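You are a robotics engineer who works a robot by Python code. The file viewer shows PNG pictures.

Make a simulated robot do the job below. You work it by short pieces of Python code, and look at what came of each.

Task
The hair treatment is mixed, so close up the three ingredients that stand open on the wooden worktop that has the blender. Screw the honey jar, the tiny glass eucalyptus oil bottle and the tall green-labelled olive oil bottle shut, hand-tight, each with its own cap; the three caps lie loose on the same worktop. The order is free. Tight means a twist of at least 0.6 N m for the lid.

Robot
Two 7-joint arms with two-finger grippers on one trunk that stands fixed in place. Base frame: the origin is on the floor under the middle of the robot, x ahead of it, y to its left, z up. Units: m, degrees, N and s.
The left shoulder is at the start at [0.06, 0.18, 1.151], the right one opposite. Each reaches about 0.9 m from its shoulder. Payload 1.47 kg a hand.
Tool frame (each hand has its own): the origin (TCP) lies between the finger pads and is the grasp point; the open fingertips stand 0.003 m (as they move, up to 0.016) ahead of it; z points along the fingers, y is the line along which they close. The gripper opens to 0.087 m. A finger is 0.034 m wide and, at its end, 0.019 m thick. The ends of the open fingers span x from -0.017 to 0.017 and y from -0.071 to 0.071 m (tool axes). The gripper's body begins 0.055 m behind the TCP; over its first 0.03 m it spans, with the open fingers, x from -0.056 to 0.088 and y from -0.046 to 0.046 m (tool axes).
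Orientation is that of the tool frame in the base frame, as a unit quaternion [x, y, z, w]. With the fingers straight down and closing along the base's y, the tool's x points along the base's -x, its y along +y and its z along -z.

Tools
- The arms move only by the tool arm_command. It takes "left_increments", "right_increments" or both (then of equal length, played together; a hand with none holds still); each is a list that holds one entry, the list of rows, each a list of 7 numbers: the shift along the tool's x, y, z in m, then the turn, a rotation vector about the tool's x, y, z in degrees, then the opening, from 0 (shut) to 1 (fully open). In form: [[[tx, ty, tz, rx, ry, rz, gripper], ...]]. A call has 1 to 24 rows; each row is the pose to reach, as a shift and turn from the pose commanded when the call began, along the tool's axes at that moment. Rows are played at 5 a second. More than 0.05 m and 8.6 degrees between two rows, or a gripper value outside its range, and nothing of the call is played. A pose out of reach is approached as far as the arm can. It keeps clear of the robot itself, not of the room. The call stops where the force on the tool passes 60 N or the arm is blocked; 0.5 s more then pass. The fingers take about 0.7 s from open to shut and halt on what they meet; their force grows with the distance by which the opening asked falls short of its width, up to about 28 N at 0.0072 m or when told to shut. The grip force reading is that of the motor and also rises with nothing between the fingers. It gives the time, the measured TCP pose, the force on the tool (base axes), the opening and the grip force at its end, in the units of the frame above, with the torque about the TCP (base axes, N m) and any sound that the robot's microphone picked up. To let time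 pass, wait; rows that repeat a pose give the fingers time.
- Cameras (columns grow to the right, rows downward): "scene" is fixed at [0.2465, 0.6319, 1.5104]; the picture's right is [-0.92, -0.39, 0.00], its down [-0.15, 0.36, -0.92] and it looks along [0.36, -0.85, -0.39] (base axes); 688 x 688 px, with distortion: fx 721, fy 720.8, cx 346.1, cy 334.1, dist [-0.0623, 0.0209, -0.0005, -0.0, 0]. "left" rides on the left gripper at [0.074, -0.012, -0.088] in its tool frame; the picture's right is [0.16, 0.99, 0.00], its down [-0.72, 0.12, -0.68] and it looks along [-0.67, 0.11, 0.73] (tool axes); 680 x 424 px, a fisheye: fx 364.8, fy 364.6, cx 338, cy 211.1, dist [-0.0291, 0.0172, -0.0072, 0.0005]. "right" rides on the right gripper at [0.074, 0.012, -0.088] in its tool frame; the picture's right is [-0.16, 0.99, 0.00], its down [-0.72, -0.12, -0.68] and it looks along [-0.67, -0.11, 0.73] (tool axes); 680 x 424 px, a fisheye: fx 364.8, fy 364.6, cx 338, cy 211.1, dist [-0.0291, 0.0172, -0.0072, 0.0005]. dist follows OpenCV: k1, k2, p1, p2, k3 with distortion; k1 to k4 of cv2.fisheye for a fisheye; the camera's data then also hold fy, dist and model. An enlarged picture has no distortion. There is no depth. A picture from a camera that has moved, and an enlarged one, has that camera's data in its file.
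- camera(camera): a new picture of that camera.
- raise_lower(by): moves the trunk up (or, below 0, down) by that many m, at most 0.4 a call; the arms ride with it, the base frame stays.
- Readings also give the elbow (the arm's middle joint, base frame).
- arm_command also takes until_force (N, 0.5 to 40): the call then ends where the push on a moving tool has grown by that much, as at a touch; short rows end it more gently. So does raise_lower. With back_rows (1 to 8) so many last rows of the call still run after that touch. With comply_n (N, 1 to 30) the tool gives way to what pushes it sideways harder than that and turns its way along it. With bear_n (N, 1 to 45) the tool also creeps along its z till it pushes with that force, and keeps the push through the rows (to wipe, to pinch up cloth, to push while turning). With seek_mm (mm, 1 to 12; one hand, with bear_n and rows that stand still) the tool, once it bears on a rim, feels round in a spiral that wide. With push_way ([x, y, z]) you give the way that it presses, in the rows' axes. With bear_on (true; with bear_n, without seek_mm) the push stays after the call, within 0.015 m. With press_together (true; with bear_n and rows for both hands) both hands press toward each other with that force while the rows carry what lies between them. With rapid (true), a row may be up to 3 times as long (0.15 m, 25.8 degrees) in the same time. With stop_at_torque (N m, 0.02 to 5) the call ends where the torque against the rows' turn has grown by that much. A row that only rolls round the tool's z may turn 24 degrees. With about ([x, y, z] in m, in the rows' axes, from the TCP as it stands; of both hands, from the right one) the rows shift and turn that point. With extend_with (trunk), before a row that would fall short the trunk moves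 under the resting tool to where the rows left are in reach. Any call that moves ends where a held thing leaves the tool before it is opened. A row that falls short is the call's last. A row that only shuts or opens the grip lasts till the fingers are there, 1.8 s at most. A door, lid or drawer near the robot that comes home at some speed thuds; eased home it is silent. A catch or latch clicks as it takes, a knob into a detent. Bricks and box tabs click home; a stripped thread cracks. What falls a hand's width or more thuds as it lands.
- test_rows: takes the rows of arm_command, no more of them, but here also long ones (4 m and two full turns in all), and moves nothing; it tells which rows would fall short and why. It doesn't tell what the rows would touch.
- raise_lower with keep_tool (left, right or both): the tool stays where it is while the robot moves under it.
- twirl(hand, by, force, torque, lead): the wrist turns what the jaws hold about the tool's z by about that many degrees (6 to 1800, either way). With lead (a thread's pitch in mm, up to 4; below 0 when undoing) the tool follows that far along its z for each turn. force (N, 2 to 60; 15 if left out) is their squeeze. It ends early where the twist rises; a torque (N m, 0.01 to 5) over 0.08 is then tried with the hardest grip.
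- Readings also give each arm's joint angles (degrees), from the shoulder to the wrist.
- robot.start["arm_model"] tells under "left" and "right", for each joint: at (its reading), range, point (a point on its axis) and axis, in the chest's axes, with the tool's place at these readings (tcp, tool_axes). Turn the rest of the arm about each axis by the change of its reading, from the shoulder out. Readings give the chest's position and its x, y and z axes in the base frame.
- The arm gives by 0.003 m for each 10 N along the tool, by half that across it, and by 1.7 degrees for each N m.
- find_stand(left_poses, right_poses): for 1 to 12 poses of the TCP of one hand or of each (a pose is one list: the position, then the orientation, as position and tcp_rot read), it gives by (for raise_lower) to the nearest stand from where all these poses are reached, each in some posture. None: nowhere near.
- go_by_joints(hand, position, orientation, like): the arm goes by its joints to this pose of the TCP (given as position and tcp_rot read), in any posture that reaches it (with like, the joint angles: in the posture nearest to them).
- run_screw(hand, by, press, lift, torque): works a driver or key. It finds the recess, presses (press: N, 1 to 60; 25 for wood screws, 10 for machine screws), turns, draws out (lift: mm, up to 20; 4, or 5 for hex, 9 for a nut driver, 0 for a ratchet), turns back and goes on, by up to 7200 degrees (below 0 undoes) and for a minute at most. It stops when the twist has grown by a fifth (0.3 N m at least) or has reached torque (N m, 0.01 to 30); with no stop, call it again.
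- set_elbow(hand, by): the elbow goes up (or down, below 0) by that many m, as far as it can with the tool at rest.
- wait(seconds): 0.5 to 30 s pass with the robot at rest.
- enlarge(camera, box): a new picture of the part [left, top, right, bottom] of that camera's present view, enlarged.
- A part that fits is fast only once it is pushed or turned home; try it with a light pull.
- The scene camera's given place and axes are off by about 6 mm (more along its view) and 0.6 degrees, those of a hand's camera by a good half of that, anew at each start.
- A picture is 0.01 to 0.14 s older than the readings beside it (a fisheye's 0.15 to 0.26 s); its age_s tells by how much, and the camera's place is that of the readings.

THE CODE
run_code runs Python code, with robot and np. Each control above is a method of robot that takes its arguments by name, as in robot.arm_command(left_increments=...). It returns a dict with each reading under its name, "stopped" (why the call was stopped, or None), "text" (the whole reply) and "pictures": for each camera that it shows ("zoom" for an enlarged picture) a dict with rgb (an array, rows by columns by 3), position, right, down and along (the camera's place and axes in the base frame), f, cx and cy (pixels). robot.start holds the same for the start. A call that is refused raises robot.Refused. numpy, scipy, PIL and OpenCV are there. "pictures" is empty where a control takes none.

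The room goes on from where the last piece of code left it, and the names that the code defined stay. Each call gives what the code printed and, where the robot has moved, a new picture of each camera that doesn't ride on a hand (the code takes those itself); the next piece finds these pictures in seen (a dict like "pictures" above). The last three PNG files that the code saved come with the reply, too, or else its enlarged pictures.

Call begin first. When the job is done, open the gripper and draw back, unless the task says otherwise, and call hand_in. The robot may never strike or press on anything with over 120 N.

Request:
begin()

```text
The code runs in /workdir/runs/start0.
time: 0.0
left_position: [0.4494, 0.1166, 1.344]
left_tcp_rot: [0.0, 1.0, 0.0, 0.0]
left_wrist_force: [0.3, 0.1, 0.6]
left_torque: [0.0, 0.0, -0.01]
left_opening: 0.0868
left_grasp_force: 0.1
left_joint angles: [-21.0, 9.4, 6.0, 89.1, -18.8, 90.9, 28.2]
left_elbow: [0.1513, 0.2648, 1.4958]
right_position: [0.3967, -0.2445, 1.4126]
right_tcp_rot: [0.0, 1.0, 0.001, 0.001]
right_wrist_force: [0.2, -0.6, -0.4]
right_torque: [-0.02, -0.02, 0.0]
right_opening: 0.0868
right_grasp_force: 0.1
right_joint angles: [1.8, -2.6, 16.8, 84.5, -19.1, 102.6, 11.5]
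right_elbow: [0.0782, -0.2976, 1.4965]
trunk travel left (down, up): [-0.15, 0.08]
chest position: [0.0297, -0.0001, 1.1506]
chest axes: [[1.0, -0.0002, 0.0], [0.0002, 1.0, 0.0], [0.0, 0.0, 1.0]]
at 0 s; pictures: scene
```

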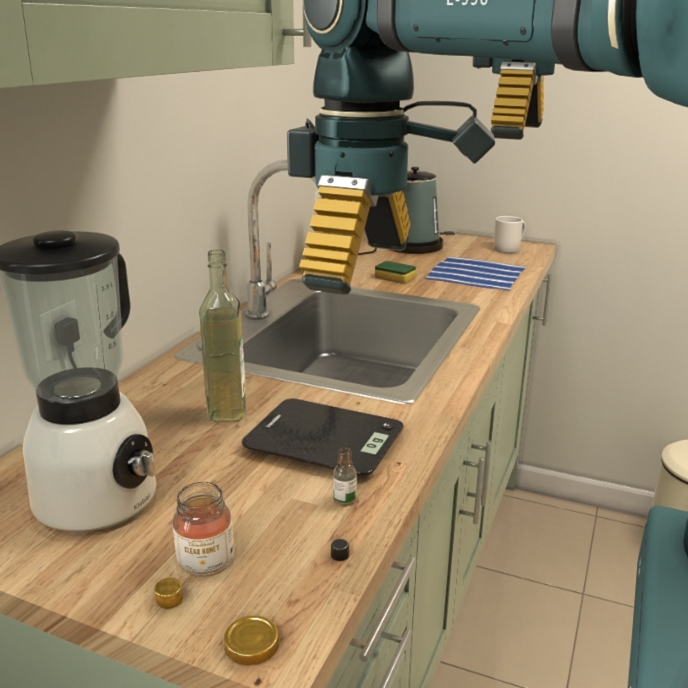

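```python
from PIL import Image
import json
print({k:v for k,v in robot.start.items() if k not in('pictures','text')})
def save(p,n): Image.fromarray(p['rgb']).save(n)
for c in ['left','right']:
    r=robot.camera(camera=c); p=r['pictures'][c]; save(p,c+'.png'); print({k:v for k,v in p.items() if k!='rgb'})
r=robot.enlarge(camera='scene',box=[120,420,400,688]); p=r['pictures']['zoom']; save(p,'z.png'); print({k:v for k,v in p.items() if k!='rgb'},p['rgb'].shape)
print({k:v for k,v in robot.start['pictures']['scene'].items() if k!='rgb'})
```

```text
{'stopped': None, 'time': 0.0, 'left_position': [0.4494, 0.1166, 1.344], 'left_tcp_rot': [0.0, 1.0, 0.0, 0.0], 'left_wrist_force': [0.3, 0.1, 0.6], 'left_torque': [0.0, 0.0, -0.01], 'left_opening': 0.0868, 'left_grasp_force': 0.1, 'left_joint angles': [-21.0, 9.4, 6.0, 89.1, -18.8, 90.9, 28.2], 'left_elbow': [0.1513, 0.2648, 1.4958], 'right_position': [0.3967, -0.2445, 1.4126], 'right_tcp_rot': [0.0, 1.0, 0.001, 0.001], 'right_wrist_force': [0.2, -0.6, -0.4], 'right_torque': [-0.02, -0.02, 0.0], 'right_opening': 0.0868, 'right_grasp_force': 0.1, 'right_joint angles': [1.8, -2.6, 16.8, 84.5, -19.1, 102.6, 11.5], 'right_elbow': [0.0782, -0.2976, 1.4965], 'trunk travel left (down, up)': [-0.15, 0.08], 'chest position': [0.0297, -0.0001, 1.1506], 'chest axes': [[1.0, -0.0002, 0.0], [0.0002, 1.0, 0.0], [0.0, 0.0, 1.0]], 'arm_model': {'left': {'at': [-20.95, 9.39, 5.96, 89.12, -18.77, 90.9, 28.16], 'range': [[-129.0, 129.0], [-84.0, 118.0], [-147.0, 147.0], [2.0, 147.0], [-164.0, 164.0], [-115.0, 115.0], [-172.0, 172.0]], 'point': [[0.03, 0.1229, -0.1556], [0.03, 0.1797, 0.0], [0.0466, 0.2106, 0.1034], [0.1185, 0.265, 0.3447], [0.2185, 0.2252, 0.3819], [0.4199, 0.1173, 0.3855], [0.4198, 0.1173, 0.3155]], 'axis': [[0.0, 0.3429, 0.9394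], [0.3576, 0.8773, -0.3202], [-0.1524, -0.2835, -0.9468], [0.4514, 0.8323, -0.3219], [-0.8815, 0.472, -0.0157], [0.472, 0.8816, -0.0001], [0.0001, 0.0, 1.0]], 'slides': [False, False, False, False, False, False, False], 'tcp': [0.4198, 0.1173, 0.1931], 'tool_axes': [[-1.0, 0.0002, 0.0001], [0.0002, 1.0, 0.0], [-0.0001, 0.0, -1.0]]}, 'right': {'at': [1.81, -2.62, 16.78, 84.54, -19.06, 102.61, 11.49], 'range': [[-129.0, 129.0], [-84.0, 118.0], [-147.0, 147.0], [2.0, 147.0], [-164.0, 164.0], [-115.0, 115.0], [-172.0, 172.0]], 'point': [[0.03, -0.1229, -0.1556], [0.03, -0.1797, 0.0], [0.025, -0.217, 0.1025], [0.0496, -0.2954, 0.3466], [0.1473, -0.288, 0.4047], [0.3658, -0.2437, 0.4546], [0.3658, -0.2437, 0.3846]], 'axis': [[0.0, 0.3429, -0.9394], [0.0317, 0.9389, 0.3427], [-0.0456, -0.3412, 0.9389], [-0.2578, 0.912, 0.3189], [0.9564, 0.194, 0.2183], [-0.1989, 0.98, 0.0002], [0.0, 0.0002, -1.0]], 'slides': [False, False, False, False, False, False, False], 'tcp': [0.3658, -0.2437, 0.2622], 'tool_axes': [[-1.0, 0.0003, 0.0], [0.0003, 1.0, 0.0002], [0.0, 0.0002, -1.0]]}}}
{'position': array([0.3759, 0.1056, 1.4327]), 'right': array([-0.1583,  0.9874,  0.0015]), 'down': array([0.7231, 0.1149, 0.6811]), 'along': array([ 0.6723,  0.1089, -0.7322]), 'f': 364.8, 'cx': 338.0, 'cy': 211.1, 'fy': 364.6, 'dist': array([-0.0291,  0.0172, -0.0072,  0.0005]), 'model': 'fisheye', 'age_s': 0.217}
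{'position': array([ 0.3216, -0.2313,  1.5013]), 'right': array([0.1582, 0.9874, 0.    ]), 'down': array([ 0.7236, -0.1159,  0.6804]), 'along': array([ 0.6718, -0.1077, -0.7328]), 'f': 364.8, 'cx': 338.0, 'cy': 211.1, 'fy': 364.6, 'dist': array([-0.0291,  0.0172, -0.0072,  0.0005]), 'model': 'fisheye', 'age_s': 0.173}
{'position': array([0.2465, 0.6319, 1.5104]), 'right': array([-0.9217, -0.3879,  0.    ]), 'down': array([-0.1512,  0.3594, -0.9209]), 'along': array([ 0.3572, -0.8487, -0.3899]), 'f': 1738.2, 'cx': 556.0, 'cy': -193.8, 'age_s': 0.036} (688, 688, 3)
{'position': array([0.2465, 0.6319, 1.5104]), 'right': array([-0.9217, -0.3879,  0.    ]), 'down': array([-0.1512,  0.3594, -0.9209]), 'along': array([ 0.3572, -0.8487, -0.3899]), 'f': 721.0, 'cx': 346.1, 'cy': 334.1, 'fy': 720.8, 'dist': array([-0.0623,  0.0209, -0.0005, -0.    ,  0.    ]), 'model': 'radial', 'age_s': 0.036}
at 0 s; pictures: left.png, right.png, z.png
```

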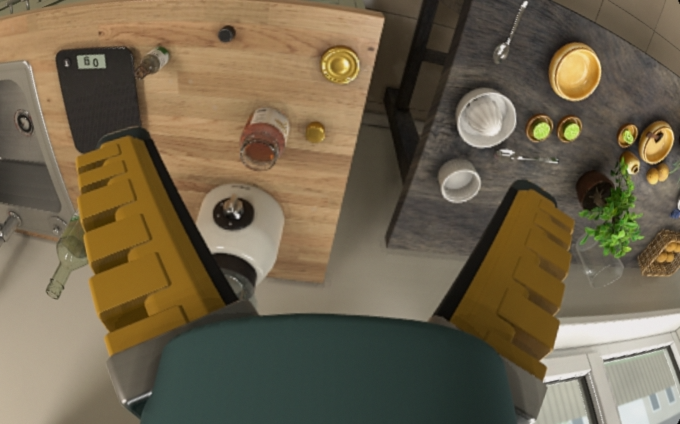

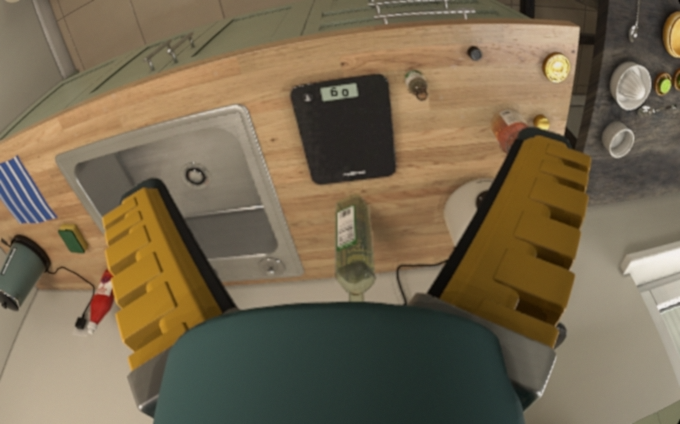

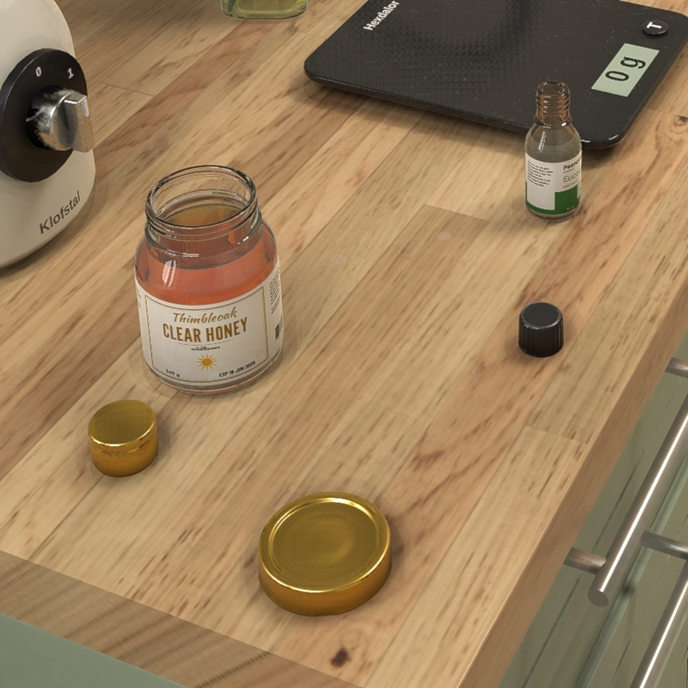

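```python
import cv2
from scipy.spatial.transform import Rotation as Rot
np.set_printoptions(precision=4,suppress=True,linewidth=150)
def KK(p): return np.array([[p['f'],0,p['cx']],[0,p.get('fy',p['f']),p['cy']],[0,0,1.]])
def RC(p): return np.array([p['right'],p['down'],p['along']]).T
def ray(p,u,v):
    pt=np.array([[[u,v]]],float)
    m=p.get('model')
    if m=='fisheye': x=cv2.fisheye.undistortPoints(pt,KK(p),np.array(p['dist'],float).reshape(4,1))[0,0]
    elif m=='radial': x=cv2.undistortPoints(pt,KK(p),np.array(p['dist'],float))[0,0]
    else: x=np.array([(u-p['cx'])/p['f'],(v-p['cy'])/p.get('fy',p['f'])])
    d=RC(p)@np.array([x[0],x[1],1.]); return np.array(p['position'],float),d/np.linalg.norm(d)
def proj(p,X):
    X=np.atleast_2d(np.array(X,float)); c=(X-np.array(p['position']))@RC(p)
    m=p.get('model')
    if m=='fisheye': o=cv2.fisheye.projectPoints(c.reshape(-1,1,3),np.zeros(3),np.zeros(3),KK(p),np.array(p['dist'],float).reshape(4,1))[0]
    elif m=='radial': o=cv2.projectPoints(c.reshape(-1,1,3),np.zeros(3),np.zeros(3),KK(p),np.array(p['dist'],float))[0]
    else: o=np.stack([c[:,0]/c[:,2]*p['f']+p['cx'],c[:,1]/c[:,2]*p.get('fy',p['f'])+p['cy']],1)
    return o.reshape(-1,2)
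def tri(obs):
    A=np.zeros((3,3));b=np.zeros(3);rs=[ray(*o) for o in obs]
    for o,d in rs:
        M=np.eye(3)-np.outer(d,d);A+=M;b+=M@o
    X=np.linalg.solve(A,b)
    return X,np.array([np.linalg.norm(np.cross(X-o,d)) for o,d in rs])
def onz(p,u,v,z):
    o,d=ray(p,u,v); return o+d*(z-o[2])/d[2]
S0=robot.start['pictures']['scene']
L0=robot.camera(camera='left')['pictures']['left'];R0=robot.camera(camera='right')['pictures']['right']
print('honey lid',tri([(S0,251,635),(L0,340,65),(R0,557,67)]))
print('gold cap',tri([(S0,168,588),(L0,316,132),(R0,542,122)]))
print('black cap',tri([(S0,340,545),(L0,227,35),(R0,475,53)]))
print('honey mouth',tri([(S0,200,494),(L0,259,154)]))
print('euc mouth',tri([(S0,344,452),(L0,141,74),(R0,423,96)]))
print('olive mouth',tri([(S0,217,253),(L0,52,295)]))
for n,(c,b) in enumerate([('scene',[160,230,300,430]),('scene',[300,430,390,570]),('left',[120,10,380,190])]):
    p=robot.enlarge(camera=c,box=b)['pictures']['zoom']; save(p,f'z{n}.png')
```

```text
honey lid (array([0.5604, 0.1409, 0.9184]), array([0.0025, 0.0027, 0.0014]))
gold cap (array([0.6794, 0.1212, 0.9226]), array([0.0034, 0.0028, 0.0021]))
black cap (array([ 0.5305, -0.0298,  0.9199]), array([0.0026, 0.0022, 0.001 ]))
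honey mouth (array([0.6842, 0.0389, 0.9973]), array([0.0022, 0.0022]))
euc mouth (array([ 0.5721, -0.1393,  0.9848]), array([0.003 , 0.0046, 0.0024]))
olive mouth (array([ 0.8657, -0.3063,  1.1863]), array([0.0036, 0.0036]))
at 0 s; pictures: z0.png, z1.png, z2.png
```

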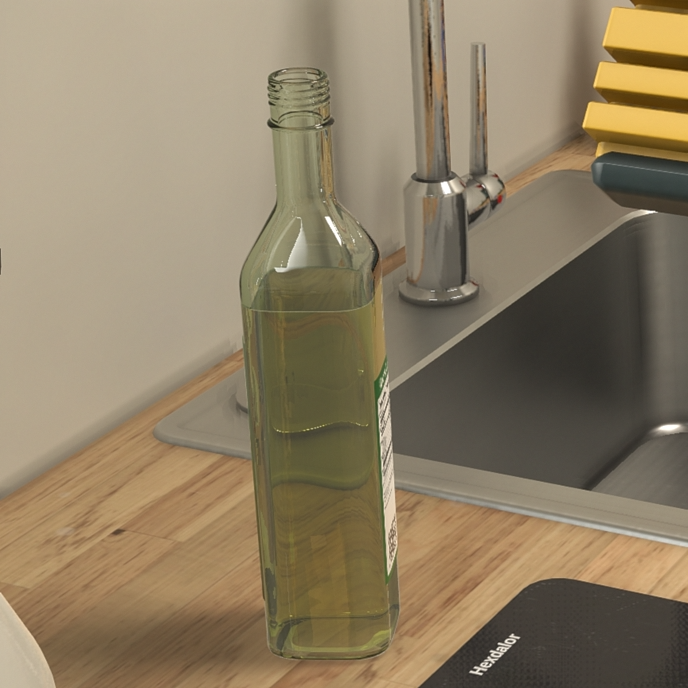

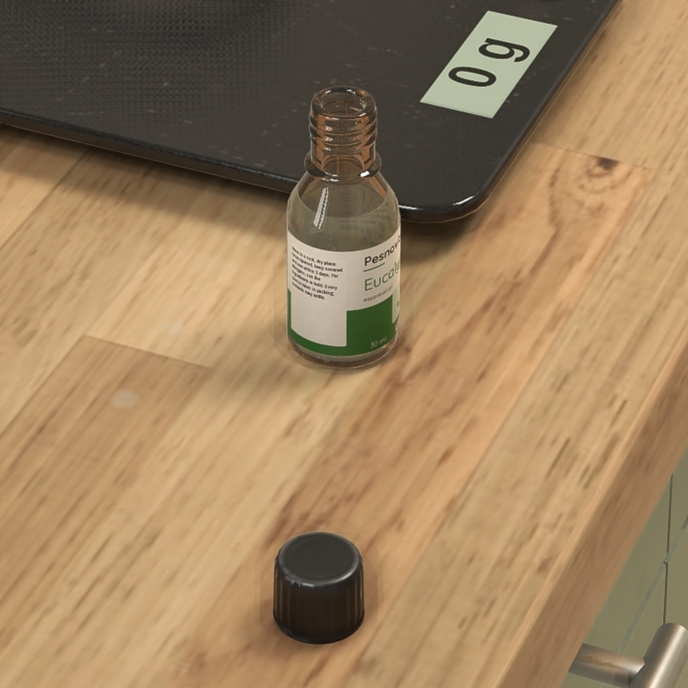

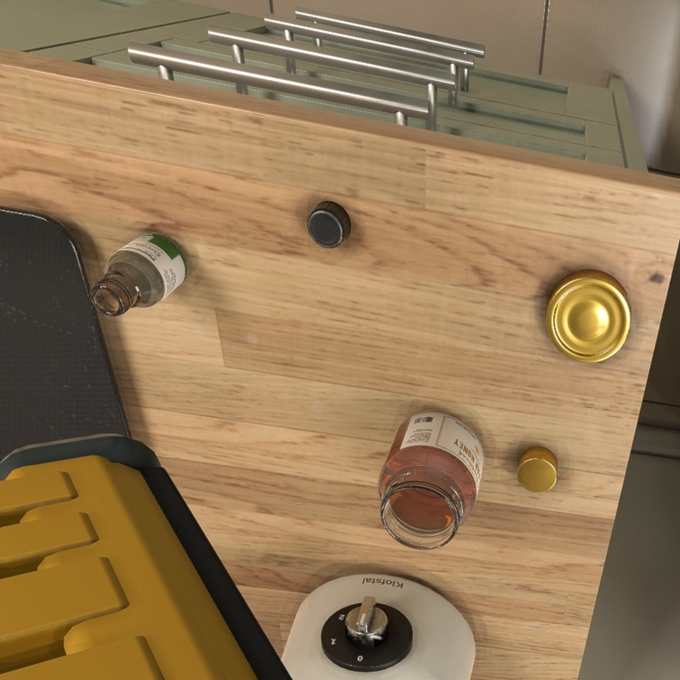

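```python
from scipy.optimize import least_squares
ST=dict(robot.start)
def upd(r):
    for k,v in r.items():
        if k not in('pictures','text'): ST[k]=v
    return r
def pose(h): return np.array(ST[h+'_position']),Rot.from_quat(ST[h+'_tcp_rot']).as_matrix()
def Rdown(psi):
    a=np.radians(psi);x=np.array([np.cos(a),np.sin(a),0]);z=np.array([0,0,-1.]);return np.array([x,np.cross(z,x),z]).T
def Rside(phi,th):
    a,t=np.radians([phi,th]);z=np.array([np.cos(a)*np.cos(t),np.sin(a)*np.cos(t),-np.sin(t)]);x=np.array([np.cos(a)*np.sin(t),np.sin(a)*np.sin(t),np.cos(t)]);return np.array([x,np.cross(z,x),z]).T
def Q(R): return [float(v) for v in Rot.from_matrix(R).as_quat()]
AM=robot.start['arm_model']
def fk(h,q,chest=None):
    m=AM[h];c=np.array(ST['chest position'] if chest is None else chest)
    R=np.eye(3);t=np.zeros(3);pts=[]
    for i in range(7):
        p=np.array(m['point'][i]);a=np.array(m['axis'][i]);a=a/np.linalg.norm(a)
        pts.append(R@p+t+c)
        Ri=Rot.from_rotvec(a*np.radians(q[i]-m['at'][i])).as_matrix()
        t=t+R@(p-Ri@p);R=R@Ri
    return R@np.array(m['tcp'])+t+c,R@np.array(m['tool_axes']).T,np.array(pts)
def iks(h,P,R,n=25,chest=None,seed=0):
    rg=np.array(AM[h]['range']);rng=np.random.default_rng(seed);out=[]
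    for k in range(n):
        q0=rng.uniform(rg[:,0]*.8,rg[:,1]*.8);q0[3]=rng.uniform(20,120)
        def f(q):
            p,r,_=fk(h,q,chest);return np.r_[(p-P)*5,Rot.from_matrix(r@R.T).as_rotvec()]
        s=least_squares(f,q0,bounds=(rg[:,0],rg[:,1]),max_nfev=60)
        if s.cost<1e-7: out.append((s.x,fk(h,s.x,chest)[2][3]))
    return out
for nm,P,R in [('honey',[0.684,0.039,0.945],Rside(15,20)),('euc',[0.572,-0.139,0.93],Rside(20,30)),('olive',[0.866,-0.306,1.04],Rside(0,5))]:
    print(nm, robot.find_stand(right_poses=[list(P)+Q(R)])['text'])
    for q,e in sorted(iks('right',np.array(P),R,14),key=lambda a:a[1][2]): print('  ',q.round(0),e.round(2))
```

```text
honey by: 0.0
   [ 33.  96.  65. 102.   4. -59.  82.] [ 0.38 -0.32  1.04]
   [ 20.  78.  45. 102.   7. -57. 110.] [ 0.41 -0.29  1.16]
   [ -64.  102.  -70.  102.   -2.  -47. -112.] [0.25 0.13 1.17]
   [  6.  68.  25. 102.   8. -55. 132.] [ 0.41 -0.23  1.24]
   [ -1.  66.  16. 102.   8. -54. 141.] [ 0.41 -0.2   1.27]
   [ -51.   80.  -47.  102.    4.  -47. -149.] [0.31 0.05 1.28]
   [-10.  64.   5. 102.   8. -52. 151.] [ 0.4  -0.16  1.29]
euc by: 0.0
   [  65.   84.   66.  128. -163.   50. -112.] [ 0.24 -0.48  1.07]
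   [  64.   82.   65.  128. -164.   49. -109.] [ 0.25 -0.49  1.08]
   [ 62.  78.  62. 128.  14. -48.  77.] [ 0.26 -0.48  1.1 ]
   [ 57.  69.  54. 128.   9. -46.  92.] [ 0.28 -0.47  1.16]
   [ 56.  68.  53. 128.   8. -45.  94.] [ 0.28 -0.47  1.17]
   [ -46.   81.  -64.  128.  -23.  -75. -134.] [0.34 0.03 1.27]
   [ -45.   81.  -64.  128.  -23.  -75. -135.] [0.34 0.02 1.27]
   [ -38.   69.  -54.  128.  -25.  -69. -149.] [ 0.35 -0.04  1.32]
   [ 17.  48.   8. 128. -15. -48. 151.] [ 0.34 -0.33  1.33]
   [ 14.  47.   6. 128. 164.  49. -26.] [ 0.34 -0.32  1.33]
   [ 13.  47.   4. 128. 163.  49. -25.] [ 0.35 -0.31  1.34]
   [ 10.  47.   1. 128. 162.  50. -22.] [ 0.35 -0.3   1.34]
   [  6.  47.  -4. 128. 161.  51. -18.] [ 0.35 -0.28  1.35]
   [ -1.  48. -11. 128. -21. -53. 168.] [ 0.35 -0.26  1.35]
olive by: -0.1
   [  41.  110.  117.   64. -163.   24. -159.] [ 0.35 -0.33  0.98]
   [ 44.  88.  78.  64.  -5. -21.  85.] [ 0.35 -0.39  1.08]
   [ -17.   95.  -91.   64.    0.  -45. -107.] [ 0.42 -0.1   1.14]
   [ 39.  76.  56.  64. 164.  24. -60.] [ 0.36 -0.39  1.15]
   [ 31.  69.  35.  64. -21. -28. 145.] [ 0.37 -0.37  1.19]
   [ 29.  68.  32.  64. -22. -28. 148.] [ 0.37 -0.36  1.2 ]
   [ 25.  65.  22.  64. 158.  30. -22.] [ 0.38 -0.34  1.22]
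   [ 24.  65.  20.  64. -22. -31. 160.] [ 0.38 -0.34  1.22]
   [   6.   64.  -15.   64.  -20.  -37. -171.] [ 0.4  -0.27  1.25]
   [  6.  65. -16.  64. 160.  37.  10.] [ 0.4  -0.26  1.25]
at 0 s; pictures: scene
```

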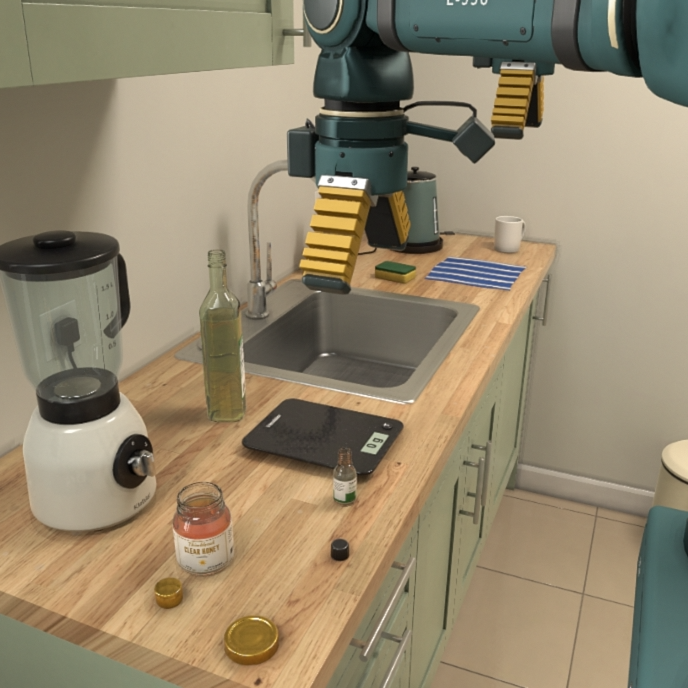

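```python
CMD={h:pose(h) for h in('left','right')}
GR={'left':1.0,'right':1.0}
def brief(r):
    s=f"t={r.get('time')} stopped={r.get('stopped')}"
    for h in('left','right'):
        if h+'_position' in r: s+=f"\n  {h}: p={r[h+'_position']} F={r.get(h+'_wrist_force')} T={r.get(h+'_torque')} op={r.get(h+'_opening')} gf={r.get(h+'_grasp_force')} q={r.get(h+'_joint angles')}"
    for k in r:
        if 'sound' in k: s+=f"\n  {k}: {r[k]}"
    return s
def mkrows(h,P,R,g=None,step=0.03,astep=7.,base=None,nmin=1):
    p0,R0=base or CMD[h]
    P=p0 if P is None else np.array(P,float);R=R0 if R is None else R
    d=R0.T@(P-p0);rv=np.degrees(Rot.from_matrix(R0.T@R).as_rotvec())
    n=max(nmin,int(np.ceil(np.linalg.norm(d)/step-1e-9)),int(np.ceil(np.linalg.norm(rv)/astep-1e-9)))
    g=GR[h] if g is None else g
    return [[float(v) for v in np.r_[d*i/n,rv*i/n,g]] for i in range(1,n+1)]
def play(h,rows,**kw):
    p0,R0=CMD[h]
    r=upd(robot.arm_command(**{h+'_increments':[rows]},**kw))
    l=np.array(rows[-1]);GR[h]=float(l[6])
    tgt=(p0+R0@l[:3],R0@Rot.from_rotvec(np.radians(l[3:6])).as_matrix())
    pm,Rm=pose(h)
    if r['stopped'] or 'bear_n' in kw or 'comply_n' in kw or np.linalg.norm(pm-tgt[0])>0.004 or Rot.from_matrix(Rm.T@tgt[1]).magnitude()>0.04: CMD[h]=(pm,Rm)
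    else: CMD[h]=tgt
    return r
def move(h,P=None,R=None,g=None,step=0.03,astep=7.,hold=0,v=True,**kw):
    P=CMD[h][0] if P is None else np.array(P,float);R=CMD[h][1] if R is None else R
    for it in range(8):
        rows=mkrows(h,P,R,g,step,astep)
        last=len(rows)+hold<=24
        rows=rows+[rows[-1]]*hold if last else rows[:min(24,max(1,len(rows)-1))]
        r=play(h,rows,**kw)
        if last or r['stopped']: break
    if v: print(brief(r))
    return r
def sync(h): CMD[h]=pose(h)
def cam(c):
    r=robot.camera(camera=c);p=r['pictures'][c];p['cam']=c
    if c!='scene': p['tool']=pose(c)
    return p
def zoom(c,box):
    p=robot.enlarge(camera=c,box=[int(b) for b in box])['pictures']['zoom'];p['cam']=c
    if c!='scene': p['tool']=pose(c)
    return p
r=move('left',[0.58,0.04,1.17],Rdown(180))
print(r['text']);print(r.keys())
LP=[cam('left')];save(LP[0],'a.png')
```

```text
t=2.1 stopped=None
  left: p=[0.5831, 0.0412, 1.1693] F=[0.4, 0.5, 0.3] T=[0.01, -0.02, 0.01] op=0.0868 gf=0.1 q=[-18.9, 36.1, 3.6, 81.3, -21.8, 71.8, 30.5]
  right: p=[0.3965, -0.2444, 1.4127] F=[1.5, 0.0, -0.2] T=[0.01, -0.05, 0.02] op=0.0868 gf=0.1 q=[1.8, -2.6, 16.8, 84.5, -19.1, 102.6, 11.5]
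time: 2.1
left_position: [0.5831, 0.0412, 1.1693]
left_tcp_rot: [0.0, 1.0, 0.0, -0.001]
left_wrist_force: [0.4, 0.5, 0.3]
left_torque: [0.01, -0.02, 0.01]
left_opening: 0.0868
left_grasp_force: 0.1
left_joint angles: [-18.9, 36.1, 3.6, 81.3, -21.8, 71.8, 30.5]
left_elbow: [0.2904, 0.1956, 1.435]
right_position: [0.3965, -0.2444, 1.4127]
right_tcp_rot: [0.0, 1.0, 0.001, 0.001]
right_wrist_force: [1.5, 0.0, -0.2]
right_torque: [0.01, -0.05, 0.02]
right_opening: 0.0868
right_grasp_force: 0.1
right_joint angles: [1.8, -2.6, 16.8, 84.5, -19.1, 102.6, 11.5]
right_elbow: [0.0782, -0.2976, 1.4965]
left joints allow a turn about the tool's z of: [220.0, -200.0]
trunk travel left (down, up): [-0.15, 0.08]
chest position: [0.0294, 0.0, 1.1506]
chest axes: [[1.0, 0.0, 0.0003], [0.0, 1.0, -0.0001], [-0.0003, 0.0001, 1.0]]
dict_keys(['stopped', 'text', 'time', 'left_position', 'left_tcp_rot', 'left_wrist_force', 'left_torque', 'left_opening', 'left_grasp_force', 'left_joint angles', 'left_elbow', 'right_position', 'right_tcp_rot', 'right_wrist_force', 'right_torque', 'right_opening', 'right_grasp_force', 'right_joint angles', 'right_elbow', "left joints allow a turn about the tool's z of", 'trunk travel left (down, up)', 'chest position', 'chest axes', 'pictures'])
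at 2 s; pictures: scene, a.png
```

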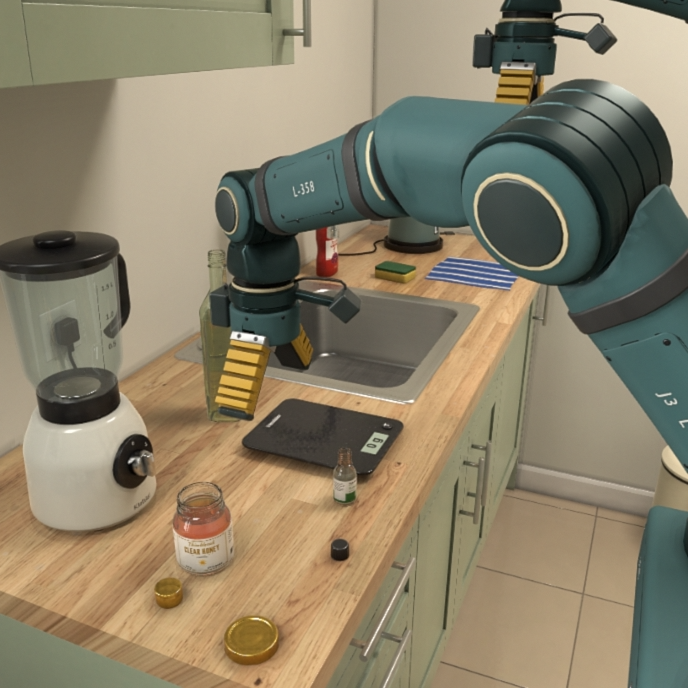

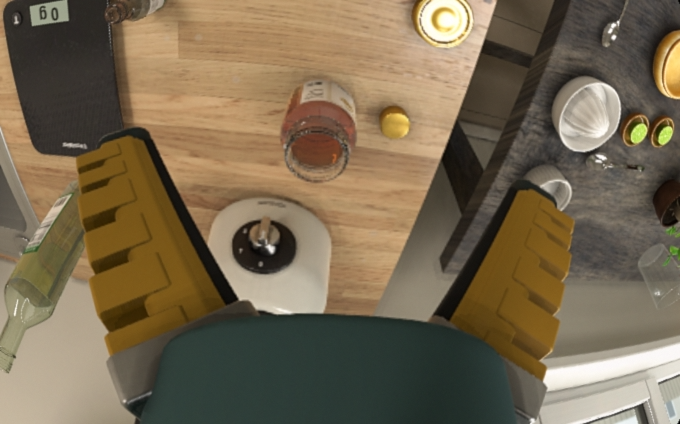

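```python
for P,psi in [([0.50,0.0,1.12],180),([0.54,0.12,1.10],140),([0.56,0.13,1.10],95),([0.50,0.08,1.08],180),([0.52,-0.04,1.10],220),([0.56,-0.06,1.10],255)]:
    r=move('left',P,Rdown(psi),v=False,hold=1);print(P,psi,r['stopped'],pose('left')[0]-P,np.degrees(Rot.from_matrix(pose('left')[1]@Rdown(psi).T).as_rotvec()),r['left_joint angles'],r['chest position'])
    p=cam('left');p['z']=zoom('left',[130,0,550,300]);LP.append(p)
Image.fromarray(np.vstack([np.hstack([LP[i]['rgb'],LP[i+1]['rgb']]) for i in(1,3,5)])).save('a.png')
save(LP[1]['z'],'b.png')
print({k:v for k,v in LP[1]['z'].items() if k!='rgb'})
```

```text
[0.5, 0.0, 1.12] 180 None [ 0.0001 -0.0003  0.0007] [-0.     -0.1146  0.    ] [-24.3, 31.6, 3.6, 101.1, -23.1, 59.1, 41.5] [0.0298, 0.0001, 1.1506]
[0.54, 0.12, 1.1] 140 None [0.0001 0.001  0.0023] [-0.1077  0.0392  0.2297] [-5.6, 29.2, 8.6, 100.7, -27.8, 58.6, -10.1] [0.0296, -0.0003, 1.1506]
[0.56, 0.13, 1.1] 95 None [0.0001 0.0014 0.0003] [-0.0845  0.0774 -0.0561] [1.8, 32.2, 17.0, 96.4, -32.7, 61.9, -53.7] [0.0297, -0.0001, 1.1506]
[0.5, 0.08, 1.08] 180 None [-0.0011  0.0005  0.0006] [ 0.1146 -0.1146  0.    ] [-17.8, 28.3, -0.8, 109.3, -24.7, 51.2, 34.2] [0.0297, -0.0002, 1.1506]
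[0.52, -0.04, 1.1] 220 None [-0.001  -0.0001  0.0004] [ 0.1077  0.0392 -0.0142] [-32.3, 38.6, -4.5, 95.0, -17.5, 57.7, 79.4] [0.0297, -0.0001, 1.1509]
[0.56, -0.06, 1.1] 255 None [-0.0004  0.0001 -0.0011] [0.1818 0.1395 0.0463] [-36.8, 45.7, -12.6, 83.7, -10.1, 61.2, 107.8] [0.0296, 0.0, 1.1509]
{'position': array([ 0.4264, -0.0121,  1.2085]), 'right': array([-0.1589,  0.9873,  0.0006]), 'down': array([0.7222, 0.1159, 0.6818]), 'along': array([ 0.6731,  0.1088, -0.7315]), 'f': 442.7, 'cx': 335.5, 'cy': 448.2, 'age_s': 0.201, 'cam': 'left', 'tool': (array([ 0.5001, -0.0003,  1.1207]), array([[-1.   ,  0.   ,  0.002],
       [ 0.   ,  1.   ,  0.   ],
       [-0.002,  0.   , -1.   ]]))}
at 14 s; pictures: scene, a.png, b.png
```

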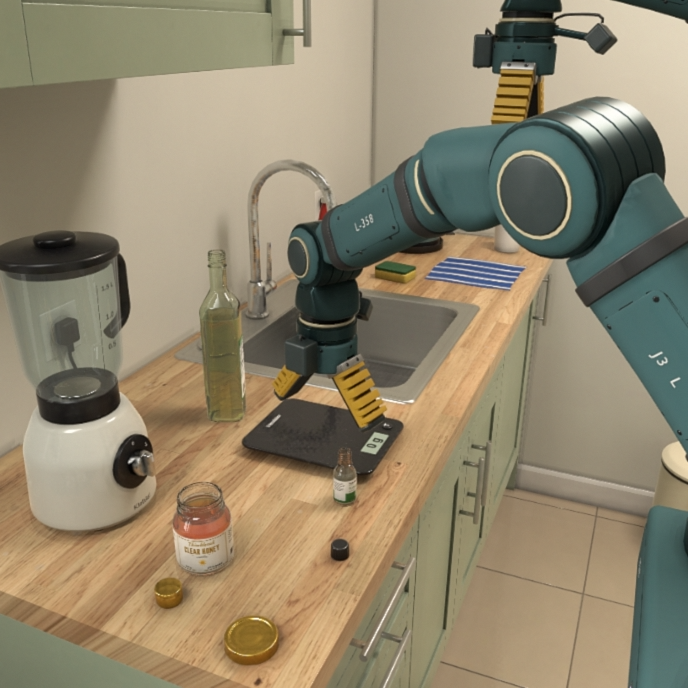

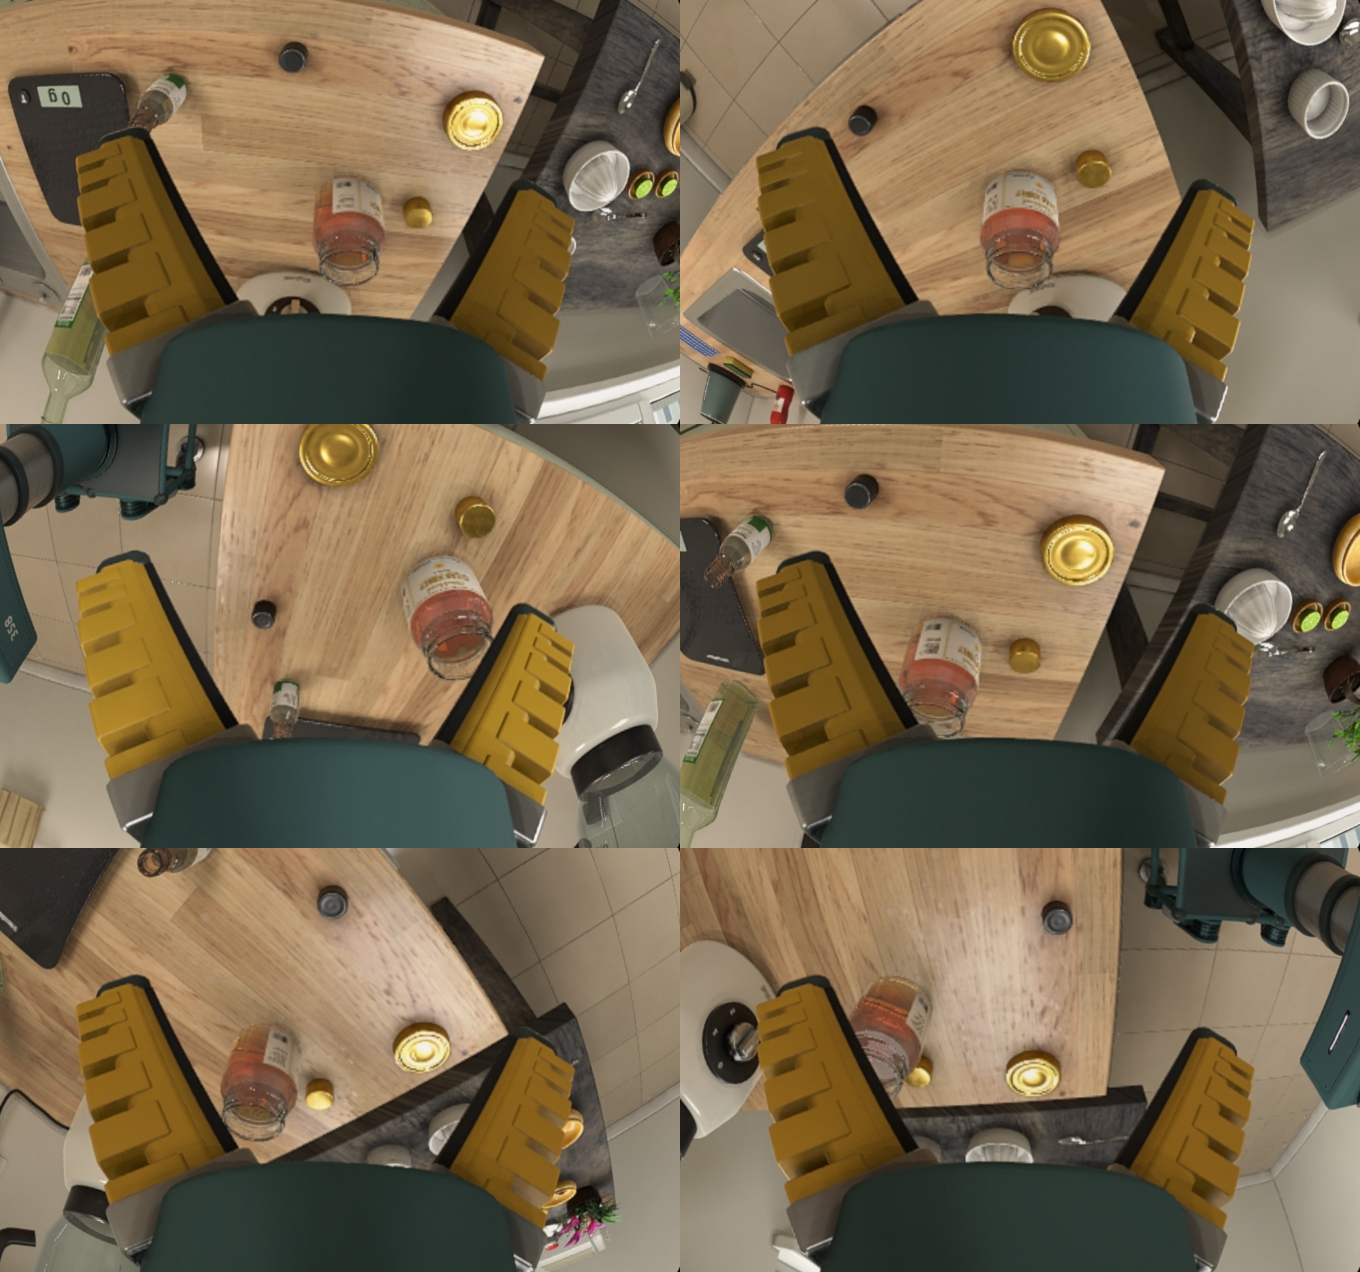

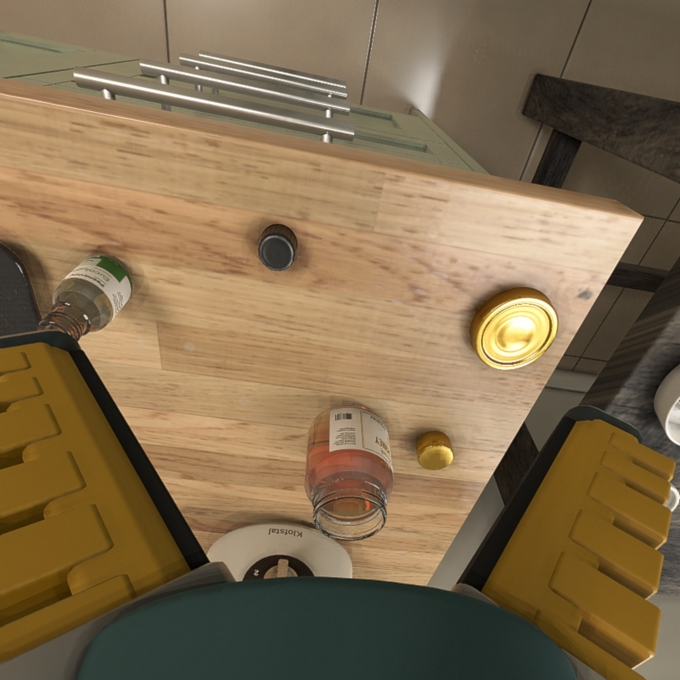

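```python
ZT=0.90
X0,X1,Y0,Y1,RES=0.44,0.86,-0.26,0.22,0.0006
def ortho(p,z=None,box=None,res=RES):
    z=ZT if z is None else z
    x0,x1,y0,y1=box or (X0,X1,Y0,Y1)
    xs=np.arange(x1,x0,-res);ys=np.arange(y1,y0,-res)
    G=np.stack(np.meshgrid(xs,ys,indexing='ij'),-1);W=np.c_[G.reshape(-1,2),np.full(G.shape[0]*G.shape[1],z)]
    c=(W-np.array(p['position']))@RC(p)
    if p.get('model')=='radial':
        x=c[:,:2]/c[:,2:];r2=(x**2).sum(1,keepdims=True);d=p['dist'];xd=x*(1+d[0]*r2+d[1]*r2**2)+np.c_[2*d[2]*x[:,0]*x[:,1],d[2]*(r2[:,0]+2*x[:,1]**2)]
        uv=xd*[p['f'],p['fy']]+[p['cx'],p['cy']]
    else: uv=proj(p,W)
    uv[c[:,2]<0.01]=-100
    uv=uv.reshape(G.shape).astype(np.float32)
    im=cv2.remap(p['rgb'],uv[...,0],uv[...,1],cv2.INTER_CUBIC)
    return im,uv,G
def fixmask():
    m=np.ones((424,680),np.uint8)
    cv2.fillPoly(m,[np.array([[65,150],[110,118],[155,120],[250,295],[430,305],[510,172],[550,175],[585,215],[560,424],[90,424]])],0);return m
def hp(im):
    g=cv2.cvtColor(im,cv2.COLOR_RGB2GRAY).astype(np.float32)
    return (cv2.GaussianBlur(g,(0,0),1.0)-cv2.GaussianBlur(g,(0,0),7))/(cv2.GaussianBlur(g,(0,0),7)+10)
OBJ=[((0.5604,0.1409),0.036,0.02),((0.6794,0.1212),0.022,0.025),((0.5305,-0.03),0.016,0.02),((0.684,0.039),0.044,0.10),((0.572,-0.139),0.022,0.088),((0.86,0.0),0.11,0.3)]
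def valid(p,uv,G):
    H,W=p['rgb'].shape[:2]
    m=np.ones((H,W),np.uint8)
    if p.get('model')=='fisheye':
        m=fixmask()
        if p.get('cam')=='right': m=m[:,::-1].copy()
    for (x,y),r,h in OBJ:
        a=np.linspace(0,2*np.pi,24);pts=np.array([[x+r*np.cos(t),y+r*np.sin(t),ZT+zz] for t in a for zz in(0,h)])
        if (((pts-np.array(p['position']))@RC(p))[:,2]>0).all(): cv2.fillConvexPoly(m,cv2.convexHull(proj(p,pts).astype(np.int32)),0)
    v=cv2.remap(m,uv[...,0],uv[...,1],cv2.INTER_NEAREST)>0
    return v&(G[...,0]>0.485)&(G[...,1]<0.175)&~((G[...,1]<-0.17)&(G[...,0]>0.53))
def matches(views,w=30,s=14,thr=0.6):
    O=[]
    for p in views:
        im,uv,G=ortho(p);O.append((hp(im),uv,valid(p,uv,G),im))
    M=[]
    for i in range(len(O)):
        for j in range(i+1,len(O)):
            A,ua,va,_=O[i];B,ub,vb,_=O[j]
            for r in range(w+s,A.shape[0]-w-s,30):
                for c in range(w+s,A.shape[1]-w-s,30):
                    if not(va[r-w:r+w+1,c-w:c+w+1].all() and vb[r-w:r+w+1,c-w:c+w+1].all()): continue
                    res=cv2.matchTemplate(B[r-w-s:r+w+s+1,c-w-s:c+w+s+1],A[r-w:r+w+1,c-w:c+w+1],cv2.TM_CCOEFF_NORMED)
                    a,b=np.unravel_index(res.argmax(),res.shape)
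                    if res.max()<thr or min(a,b)==0 or max(a,b)==2*s: continue
                    da=(res[a-1,b]-res[a+1,b])/(2*(res[a-1,b]+res[a+1,b]-2*res[a,b]));db=(res[a,b-1]-res[a,b+1])/(2*(res[a,b-1]+res[a,b+1]-2*res[a,b]))
                    q=cv2.getRectSubPix(ub[...,0].copy(),(1,1),(float(c+b+db-s),float(r+a+da-s)))[0,0],cv2.getRectSubPix(ub[...,1].copy(),(1,1),(float(c+b+db-s),float(r+a+da-s)))[0,0]
                    M.append((i,j,*ua[r,c],*q,res.max()))
    return np.array(M),O
L0['cam']='left';R0['cam']='right';S0['cam']='scene'
move('left',[0.45,0.15,1.25],Rdown(180),v=False)
SZ=zoom('scene',[60,380,420,688])
views=LP+[SZ]
M,O=matches(views)
print(len(M),{(int(a),int(b)):int(((M[:,0]==a)&(M[:,1]==b)).sum()) for a,b in np.unique(M[:,:2],axis=0)})
Image.fromarray(np.vstack([np.hstack([O[i][3],O[i+1][3]]) for i in(1,6)])).save('a.png')
```

```text
1352 {(0, 1): 58, (0, 2): 45, (0, 3): 55, (0, 4): 24, (0, 5): 43, (0, 6): 29, (0, 7): 54, (1, 2): 60, (1, 3): 75, (1, 4): 64, (1, 5): 69, (1, 6): 59, (1, 7): 80, (2, 3): 62, (2, 4): 46, (2, 5): 51, (2, 7): 63, (3, 4): 57, (3, 5): 65, (3, 7): 66, (4, 5): 43, (4, 6): 1, (4, 7): 53, (5, 6): 40, (5, 7): 65, (6, 7): 25}
at 16 s; pictures: scene, a.png
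```

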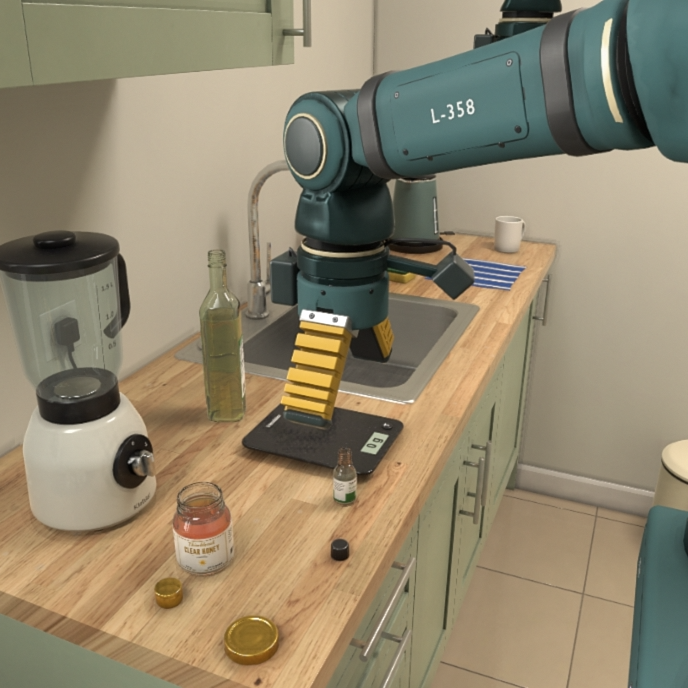

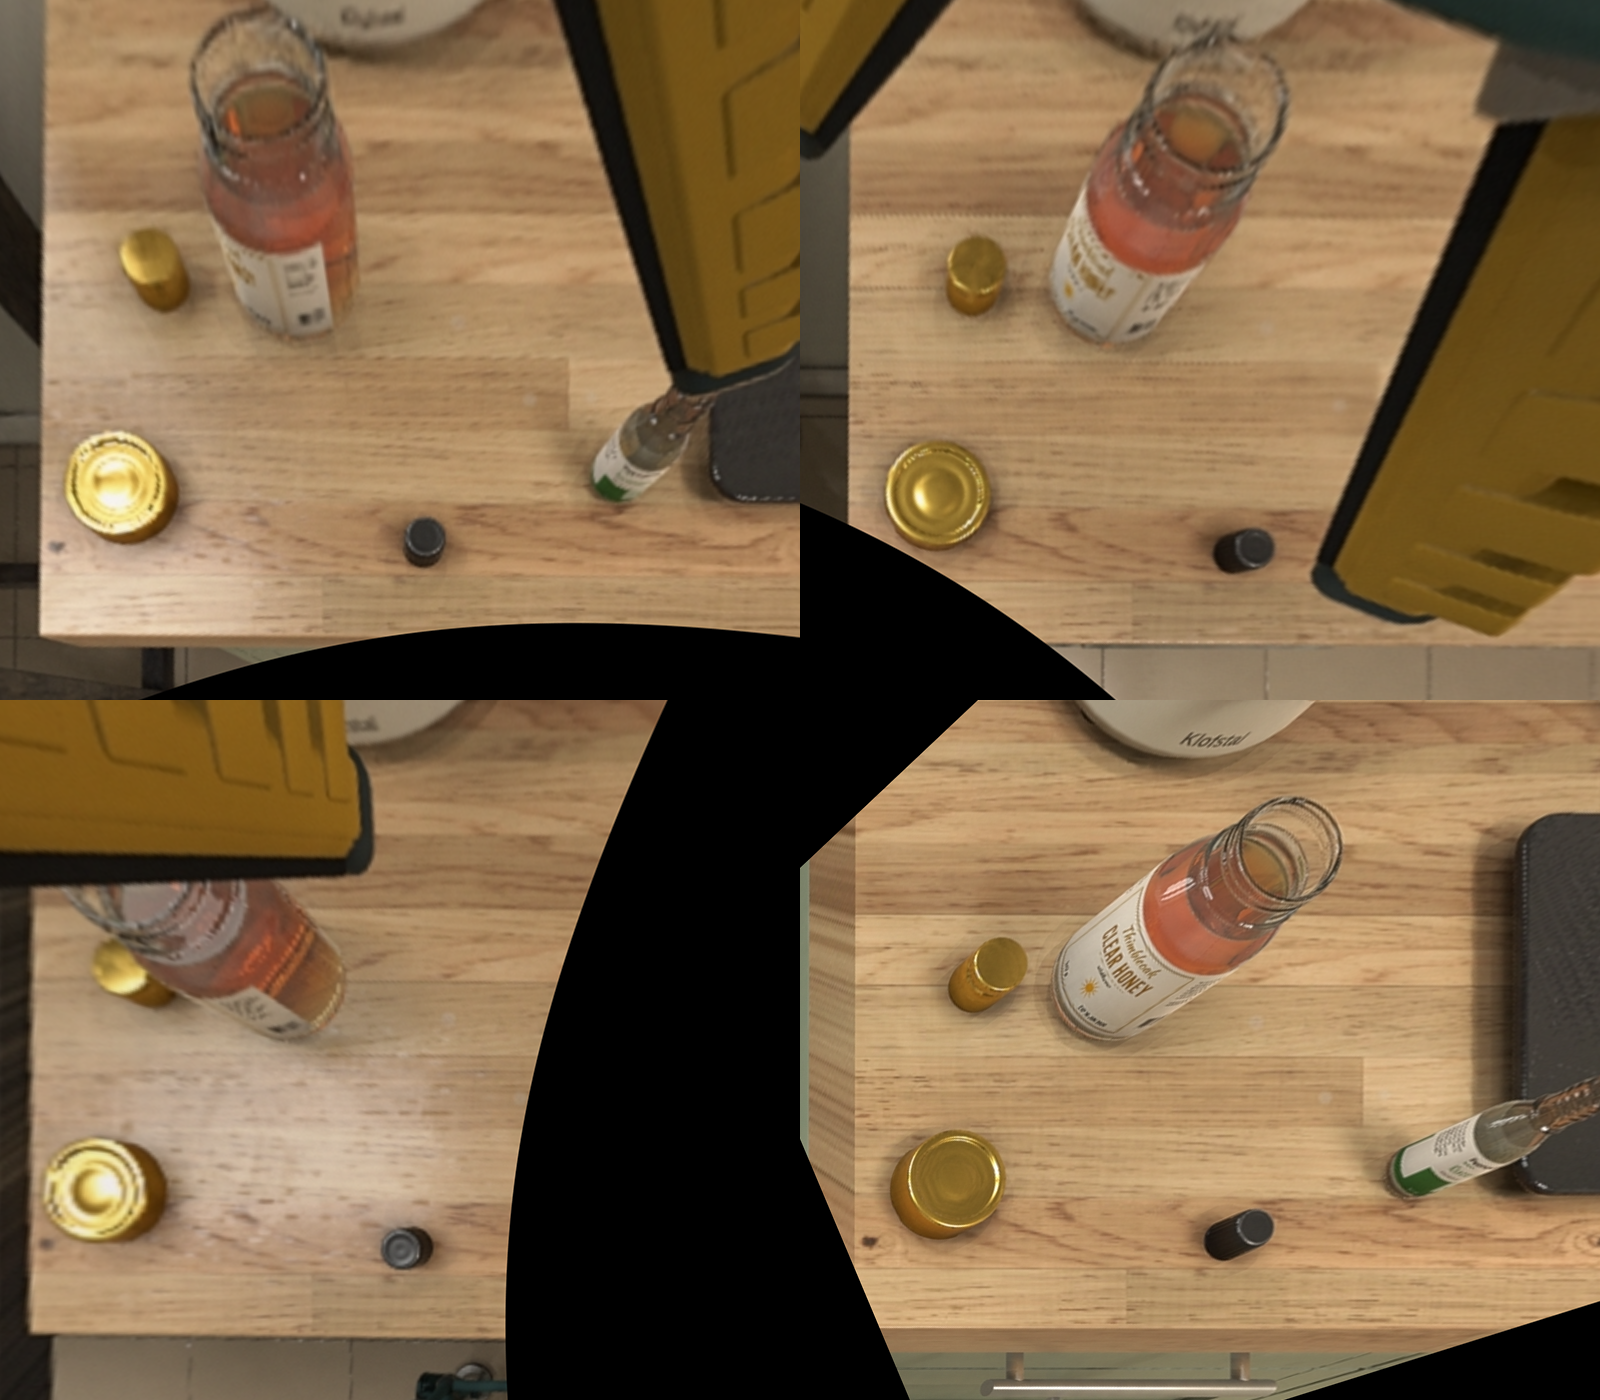

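```python
COR={c:np.zeros(6) for c in('left','right','scene')}
def cor(p,d=None):
    d=COR[p['cam']] if d is None else d
    q=dict(p.get('raw',p));q['raw']=p.get('raw',p)
    R=RC(q);q['position']=np.array(q['position'])+R@d[3:];R=R@Rot.from_rotvec(d[:3]).as_matrix()
    q['right'],q['down'],q['along']=R.T;return q
def camrays(p,uv):
    pt=np.array(uv,float).reshape(-1,1,2);m=p.get('model')
    if m=='fisheye': x=cv2.fisheye.undistortPoints(pt,KK(p),np.array(p['dist'],float).reshape(4,1))[:,0]
    elif m=='radial': x=cv2.undistortPoints(pt,KK(p),np.array(p['dist'],float))[:,0]
    else: x=(pt[:,0]-[p['cx'],p['cy']])/p['f']
    return np.c_[x,np.ones(len(x))]
def solve(views,M,cams,zprior=(0.90,0.01),sig=(0.0003,0.001)):
    I=M[:,0].astype(int);J=M[:,1].astype(int)
    ra=np.zeros((len(M),3));rb=ra.copy()
    for k,p in enumerate(views):
        if (I==k).any(): ra[I==k]=camrays(p,M[I==k,2:4])
        if (J==k).any(): rb[J==k]=camrays(p,M[J==k,4:6])
    n=len(cams)
    def f(x,full=True):
        z=x[0];Ps=[];Rs=[];pv=x[1+6*n:].reshape(-1,6)
        for k,p in enumerate(views):
            d=x[1+6*cams.index(p['cam']):][:6] if p['cam'] in cams else COR[p['cam']]
            q=cor(p,d+pv[k]);Ps.append(q['position']);Rs.append(RC(q))
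        Ps=np.array(Ps);Rs=np.array(Rs)
        def hit(K,r):
            d=np.einsum('nij,nj->ni',Rs[K],r);return (Ps[K]+d*((z-Ps[K][:,2])/d[:,2])[:,None])[:,:2]
        e=hit(I,ra)-hit(J,rb)
        if not full: return e
        e=e/0.0004;e=e/(1+(e**2).sum(1,keepdims=True))**.35*0.5
        pr=[[(z-zprior[0])/zprior[1]]]
        for i,c in enumerate(cams):
            s=2 if c=='scene' else 1.1
            pr.append(x[1+6*i:7+6*i]/(np.r_[[0.005]*3,[0.003]*3]*s))
        pr.append((pv/np.r_[[sig[1]]*3,[sig[0]]*3]).ravel())
        return np.r_[e.ravel(),np.concatenate(pr)]
    x0=np.r_[zprior[0],np.concatenate([COR[c] for c in cams]),np.zeros(6*len(views))]
    s=least_squares(f,x0,x_scale=0.001)
    e=f(s.x,False);sd=np.sqrt(np.diag(np.linalg.inv(s.jac.T@s.jac)))
    print('z',s.x[0],sd[0],'med err',np.median(np.linalg.norm(e,axis=1)))
    for i,c in enumerate(cams): print(c,s.x[1+6*i:7+6*i],sd[1+6*i:7+6*i])
    print((s.x[1+6*n:].reshape(-1,6)*1000).round(2))
    return s.x
x=solve(views,M,['left','scene'])
```

```text
z 0.9105989688709587 0.0029761534004232497 med err 0.00021051810512271878
left [-0.0037  0.0039 -0.0019  0.0022 -0.      0.0038] [0.0007 0.0021 0.0021 0.0005 0.002  0.0021]
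scene [ 0.0005  0.0038 -0.0033 -0.0015 -0.0048 -0.0024] [0.0014 0.0028 0.0017 0.0021 0.0027 0.0027]
[[ 0.6   0.53  1.19  0.29 -0.04 -0.61]
 [-0.52 -0.42  0.37 -0.08 -0.02 -0.12]
 [ 0.35 -0.15  1.24  0.06 -0.11  0.11]
 [ 0.57 -0.22 -1.85 -0.14 -0.26  0.38]
 [-1.4   0.3  -1.21 -0.14  0.45  0.35]
 [-0.51 -0.04  0.39  0.13  0.23 -0.01]
 [ 0.78  0.13 -0.2  -0.09 -0.25 -0.06]
 [ 0.01  0.04 -0.03 -0.   -0.01 -0.01]]
at 16 s; pictures: none, as the robot has not moved
```

```python
COR['left']=x[1:7].copy();COR['scene']=x[7:13].copy();ZT=0.91
move('left',[0.55,0.04,1.06],Rdown(155+90),v=True)
def zat(c,X,half,ref=None):
    ref=ref or (cor(S0) if c=='scene' else cor(cam(c)))
    u,v=proj(ref,X)[0];H,W=ref['rgb'].shape[:2]
    u=min(max(u,half),W-half);v=min(max(v,half),H-half)
    return cor(zoom(c,[u-half,v-half,u+half,v+half]))
def mark(p,X,col=(255,0,0),im=None,r=2):
    im=p['rgb'].copy() if im is None else im
    for u,v in proj(p,X):
        if abs(u)<5000 and abs(v)<5000: cv2.circle(im,(int(round(u*16)),int(round(v*16))),int(r*16),col,-1,cv2.LINE_AA,4)
    return im
ims=[];ims2=[]
for g in(1,0.65,0.33,0.0):
    r=move('left',g=g,hold=2,v=False);print(r['left_opening'])
    P,R=pose('left')
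    p=zat('scene',P+[0,0,0.03],90);ims.append(mark(p,[P]))
    q=cor(cam('left'));ims2.append(mark(q,[P]))
Image.fromarray(np.vstack([np.hstack(ims[:2]),np.hstack(ims[2:])])).save('a.png')
Image.fromarray(np.vstack([np.hstack(ims2[:2]),np.hstack(ims2[2:])])).save('b.png')
```

```text
t=18.7 stopped=None
  left: p=[0.5497, 0.0387, 1.0586] F=[0.0, -0.3, -0.5] T=[-0.02, -0.03, 0.02] op=0.0868 gf=0.1 q=[-28.7, 39.4, -13.7, 97.1, -13.6, 51.3, 92.0]
  right: p=[0.3967, -0.2447, 1.4126] F=[0.1, -0.2, -0.1] T=[0.02, 0.02, -0.01] op=0.0868 gf=0.0 q=[1.8, -2.6, 16.7, 84.6, -19.1, 102.6, 11.5]
0.0868
0.0579
0.0298
0.0
at 23 s; pictures: scene, a.png, b.png
```

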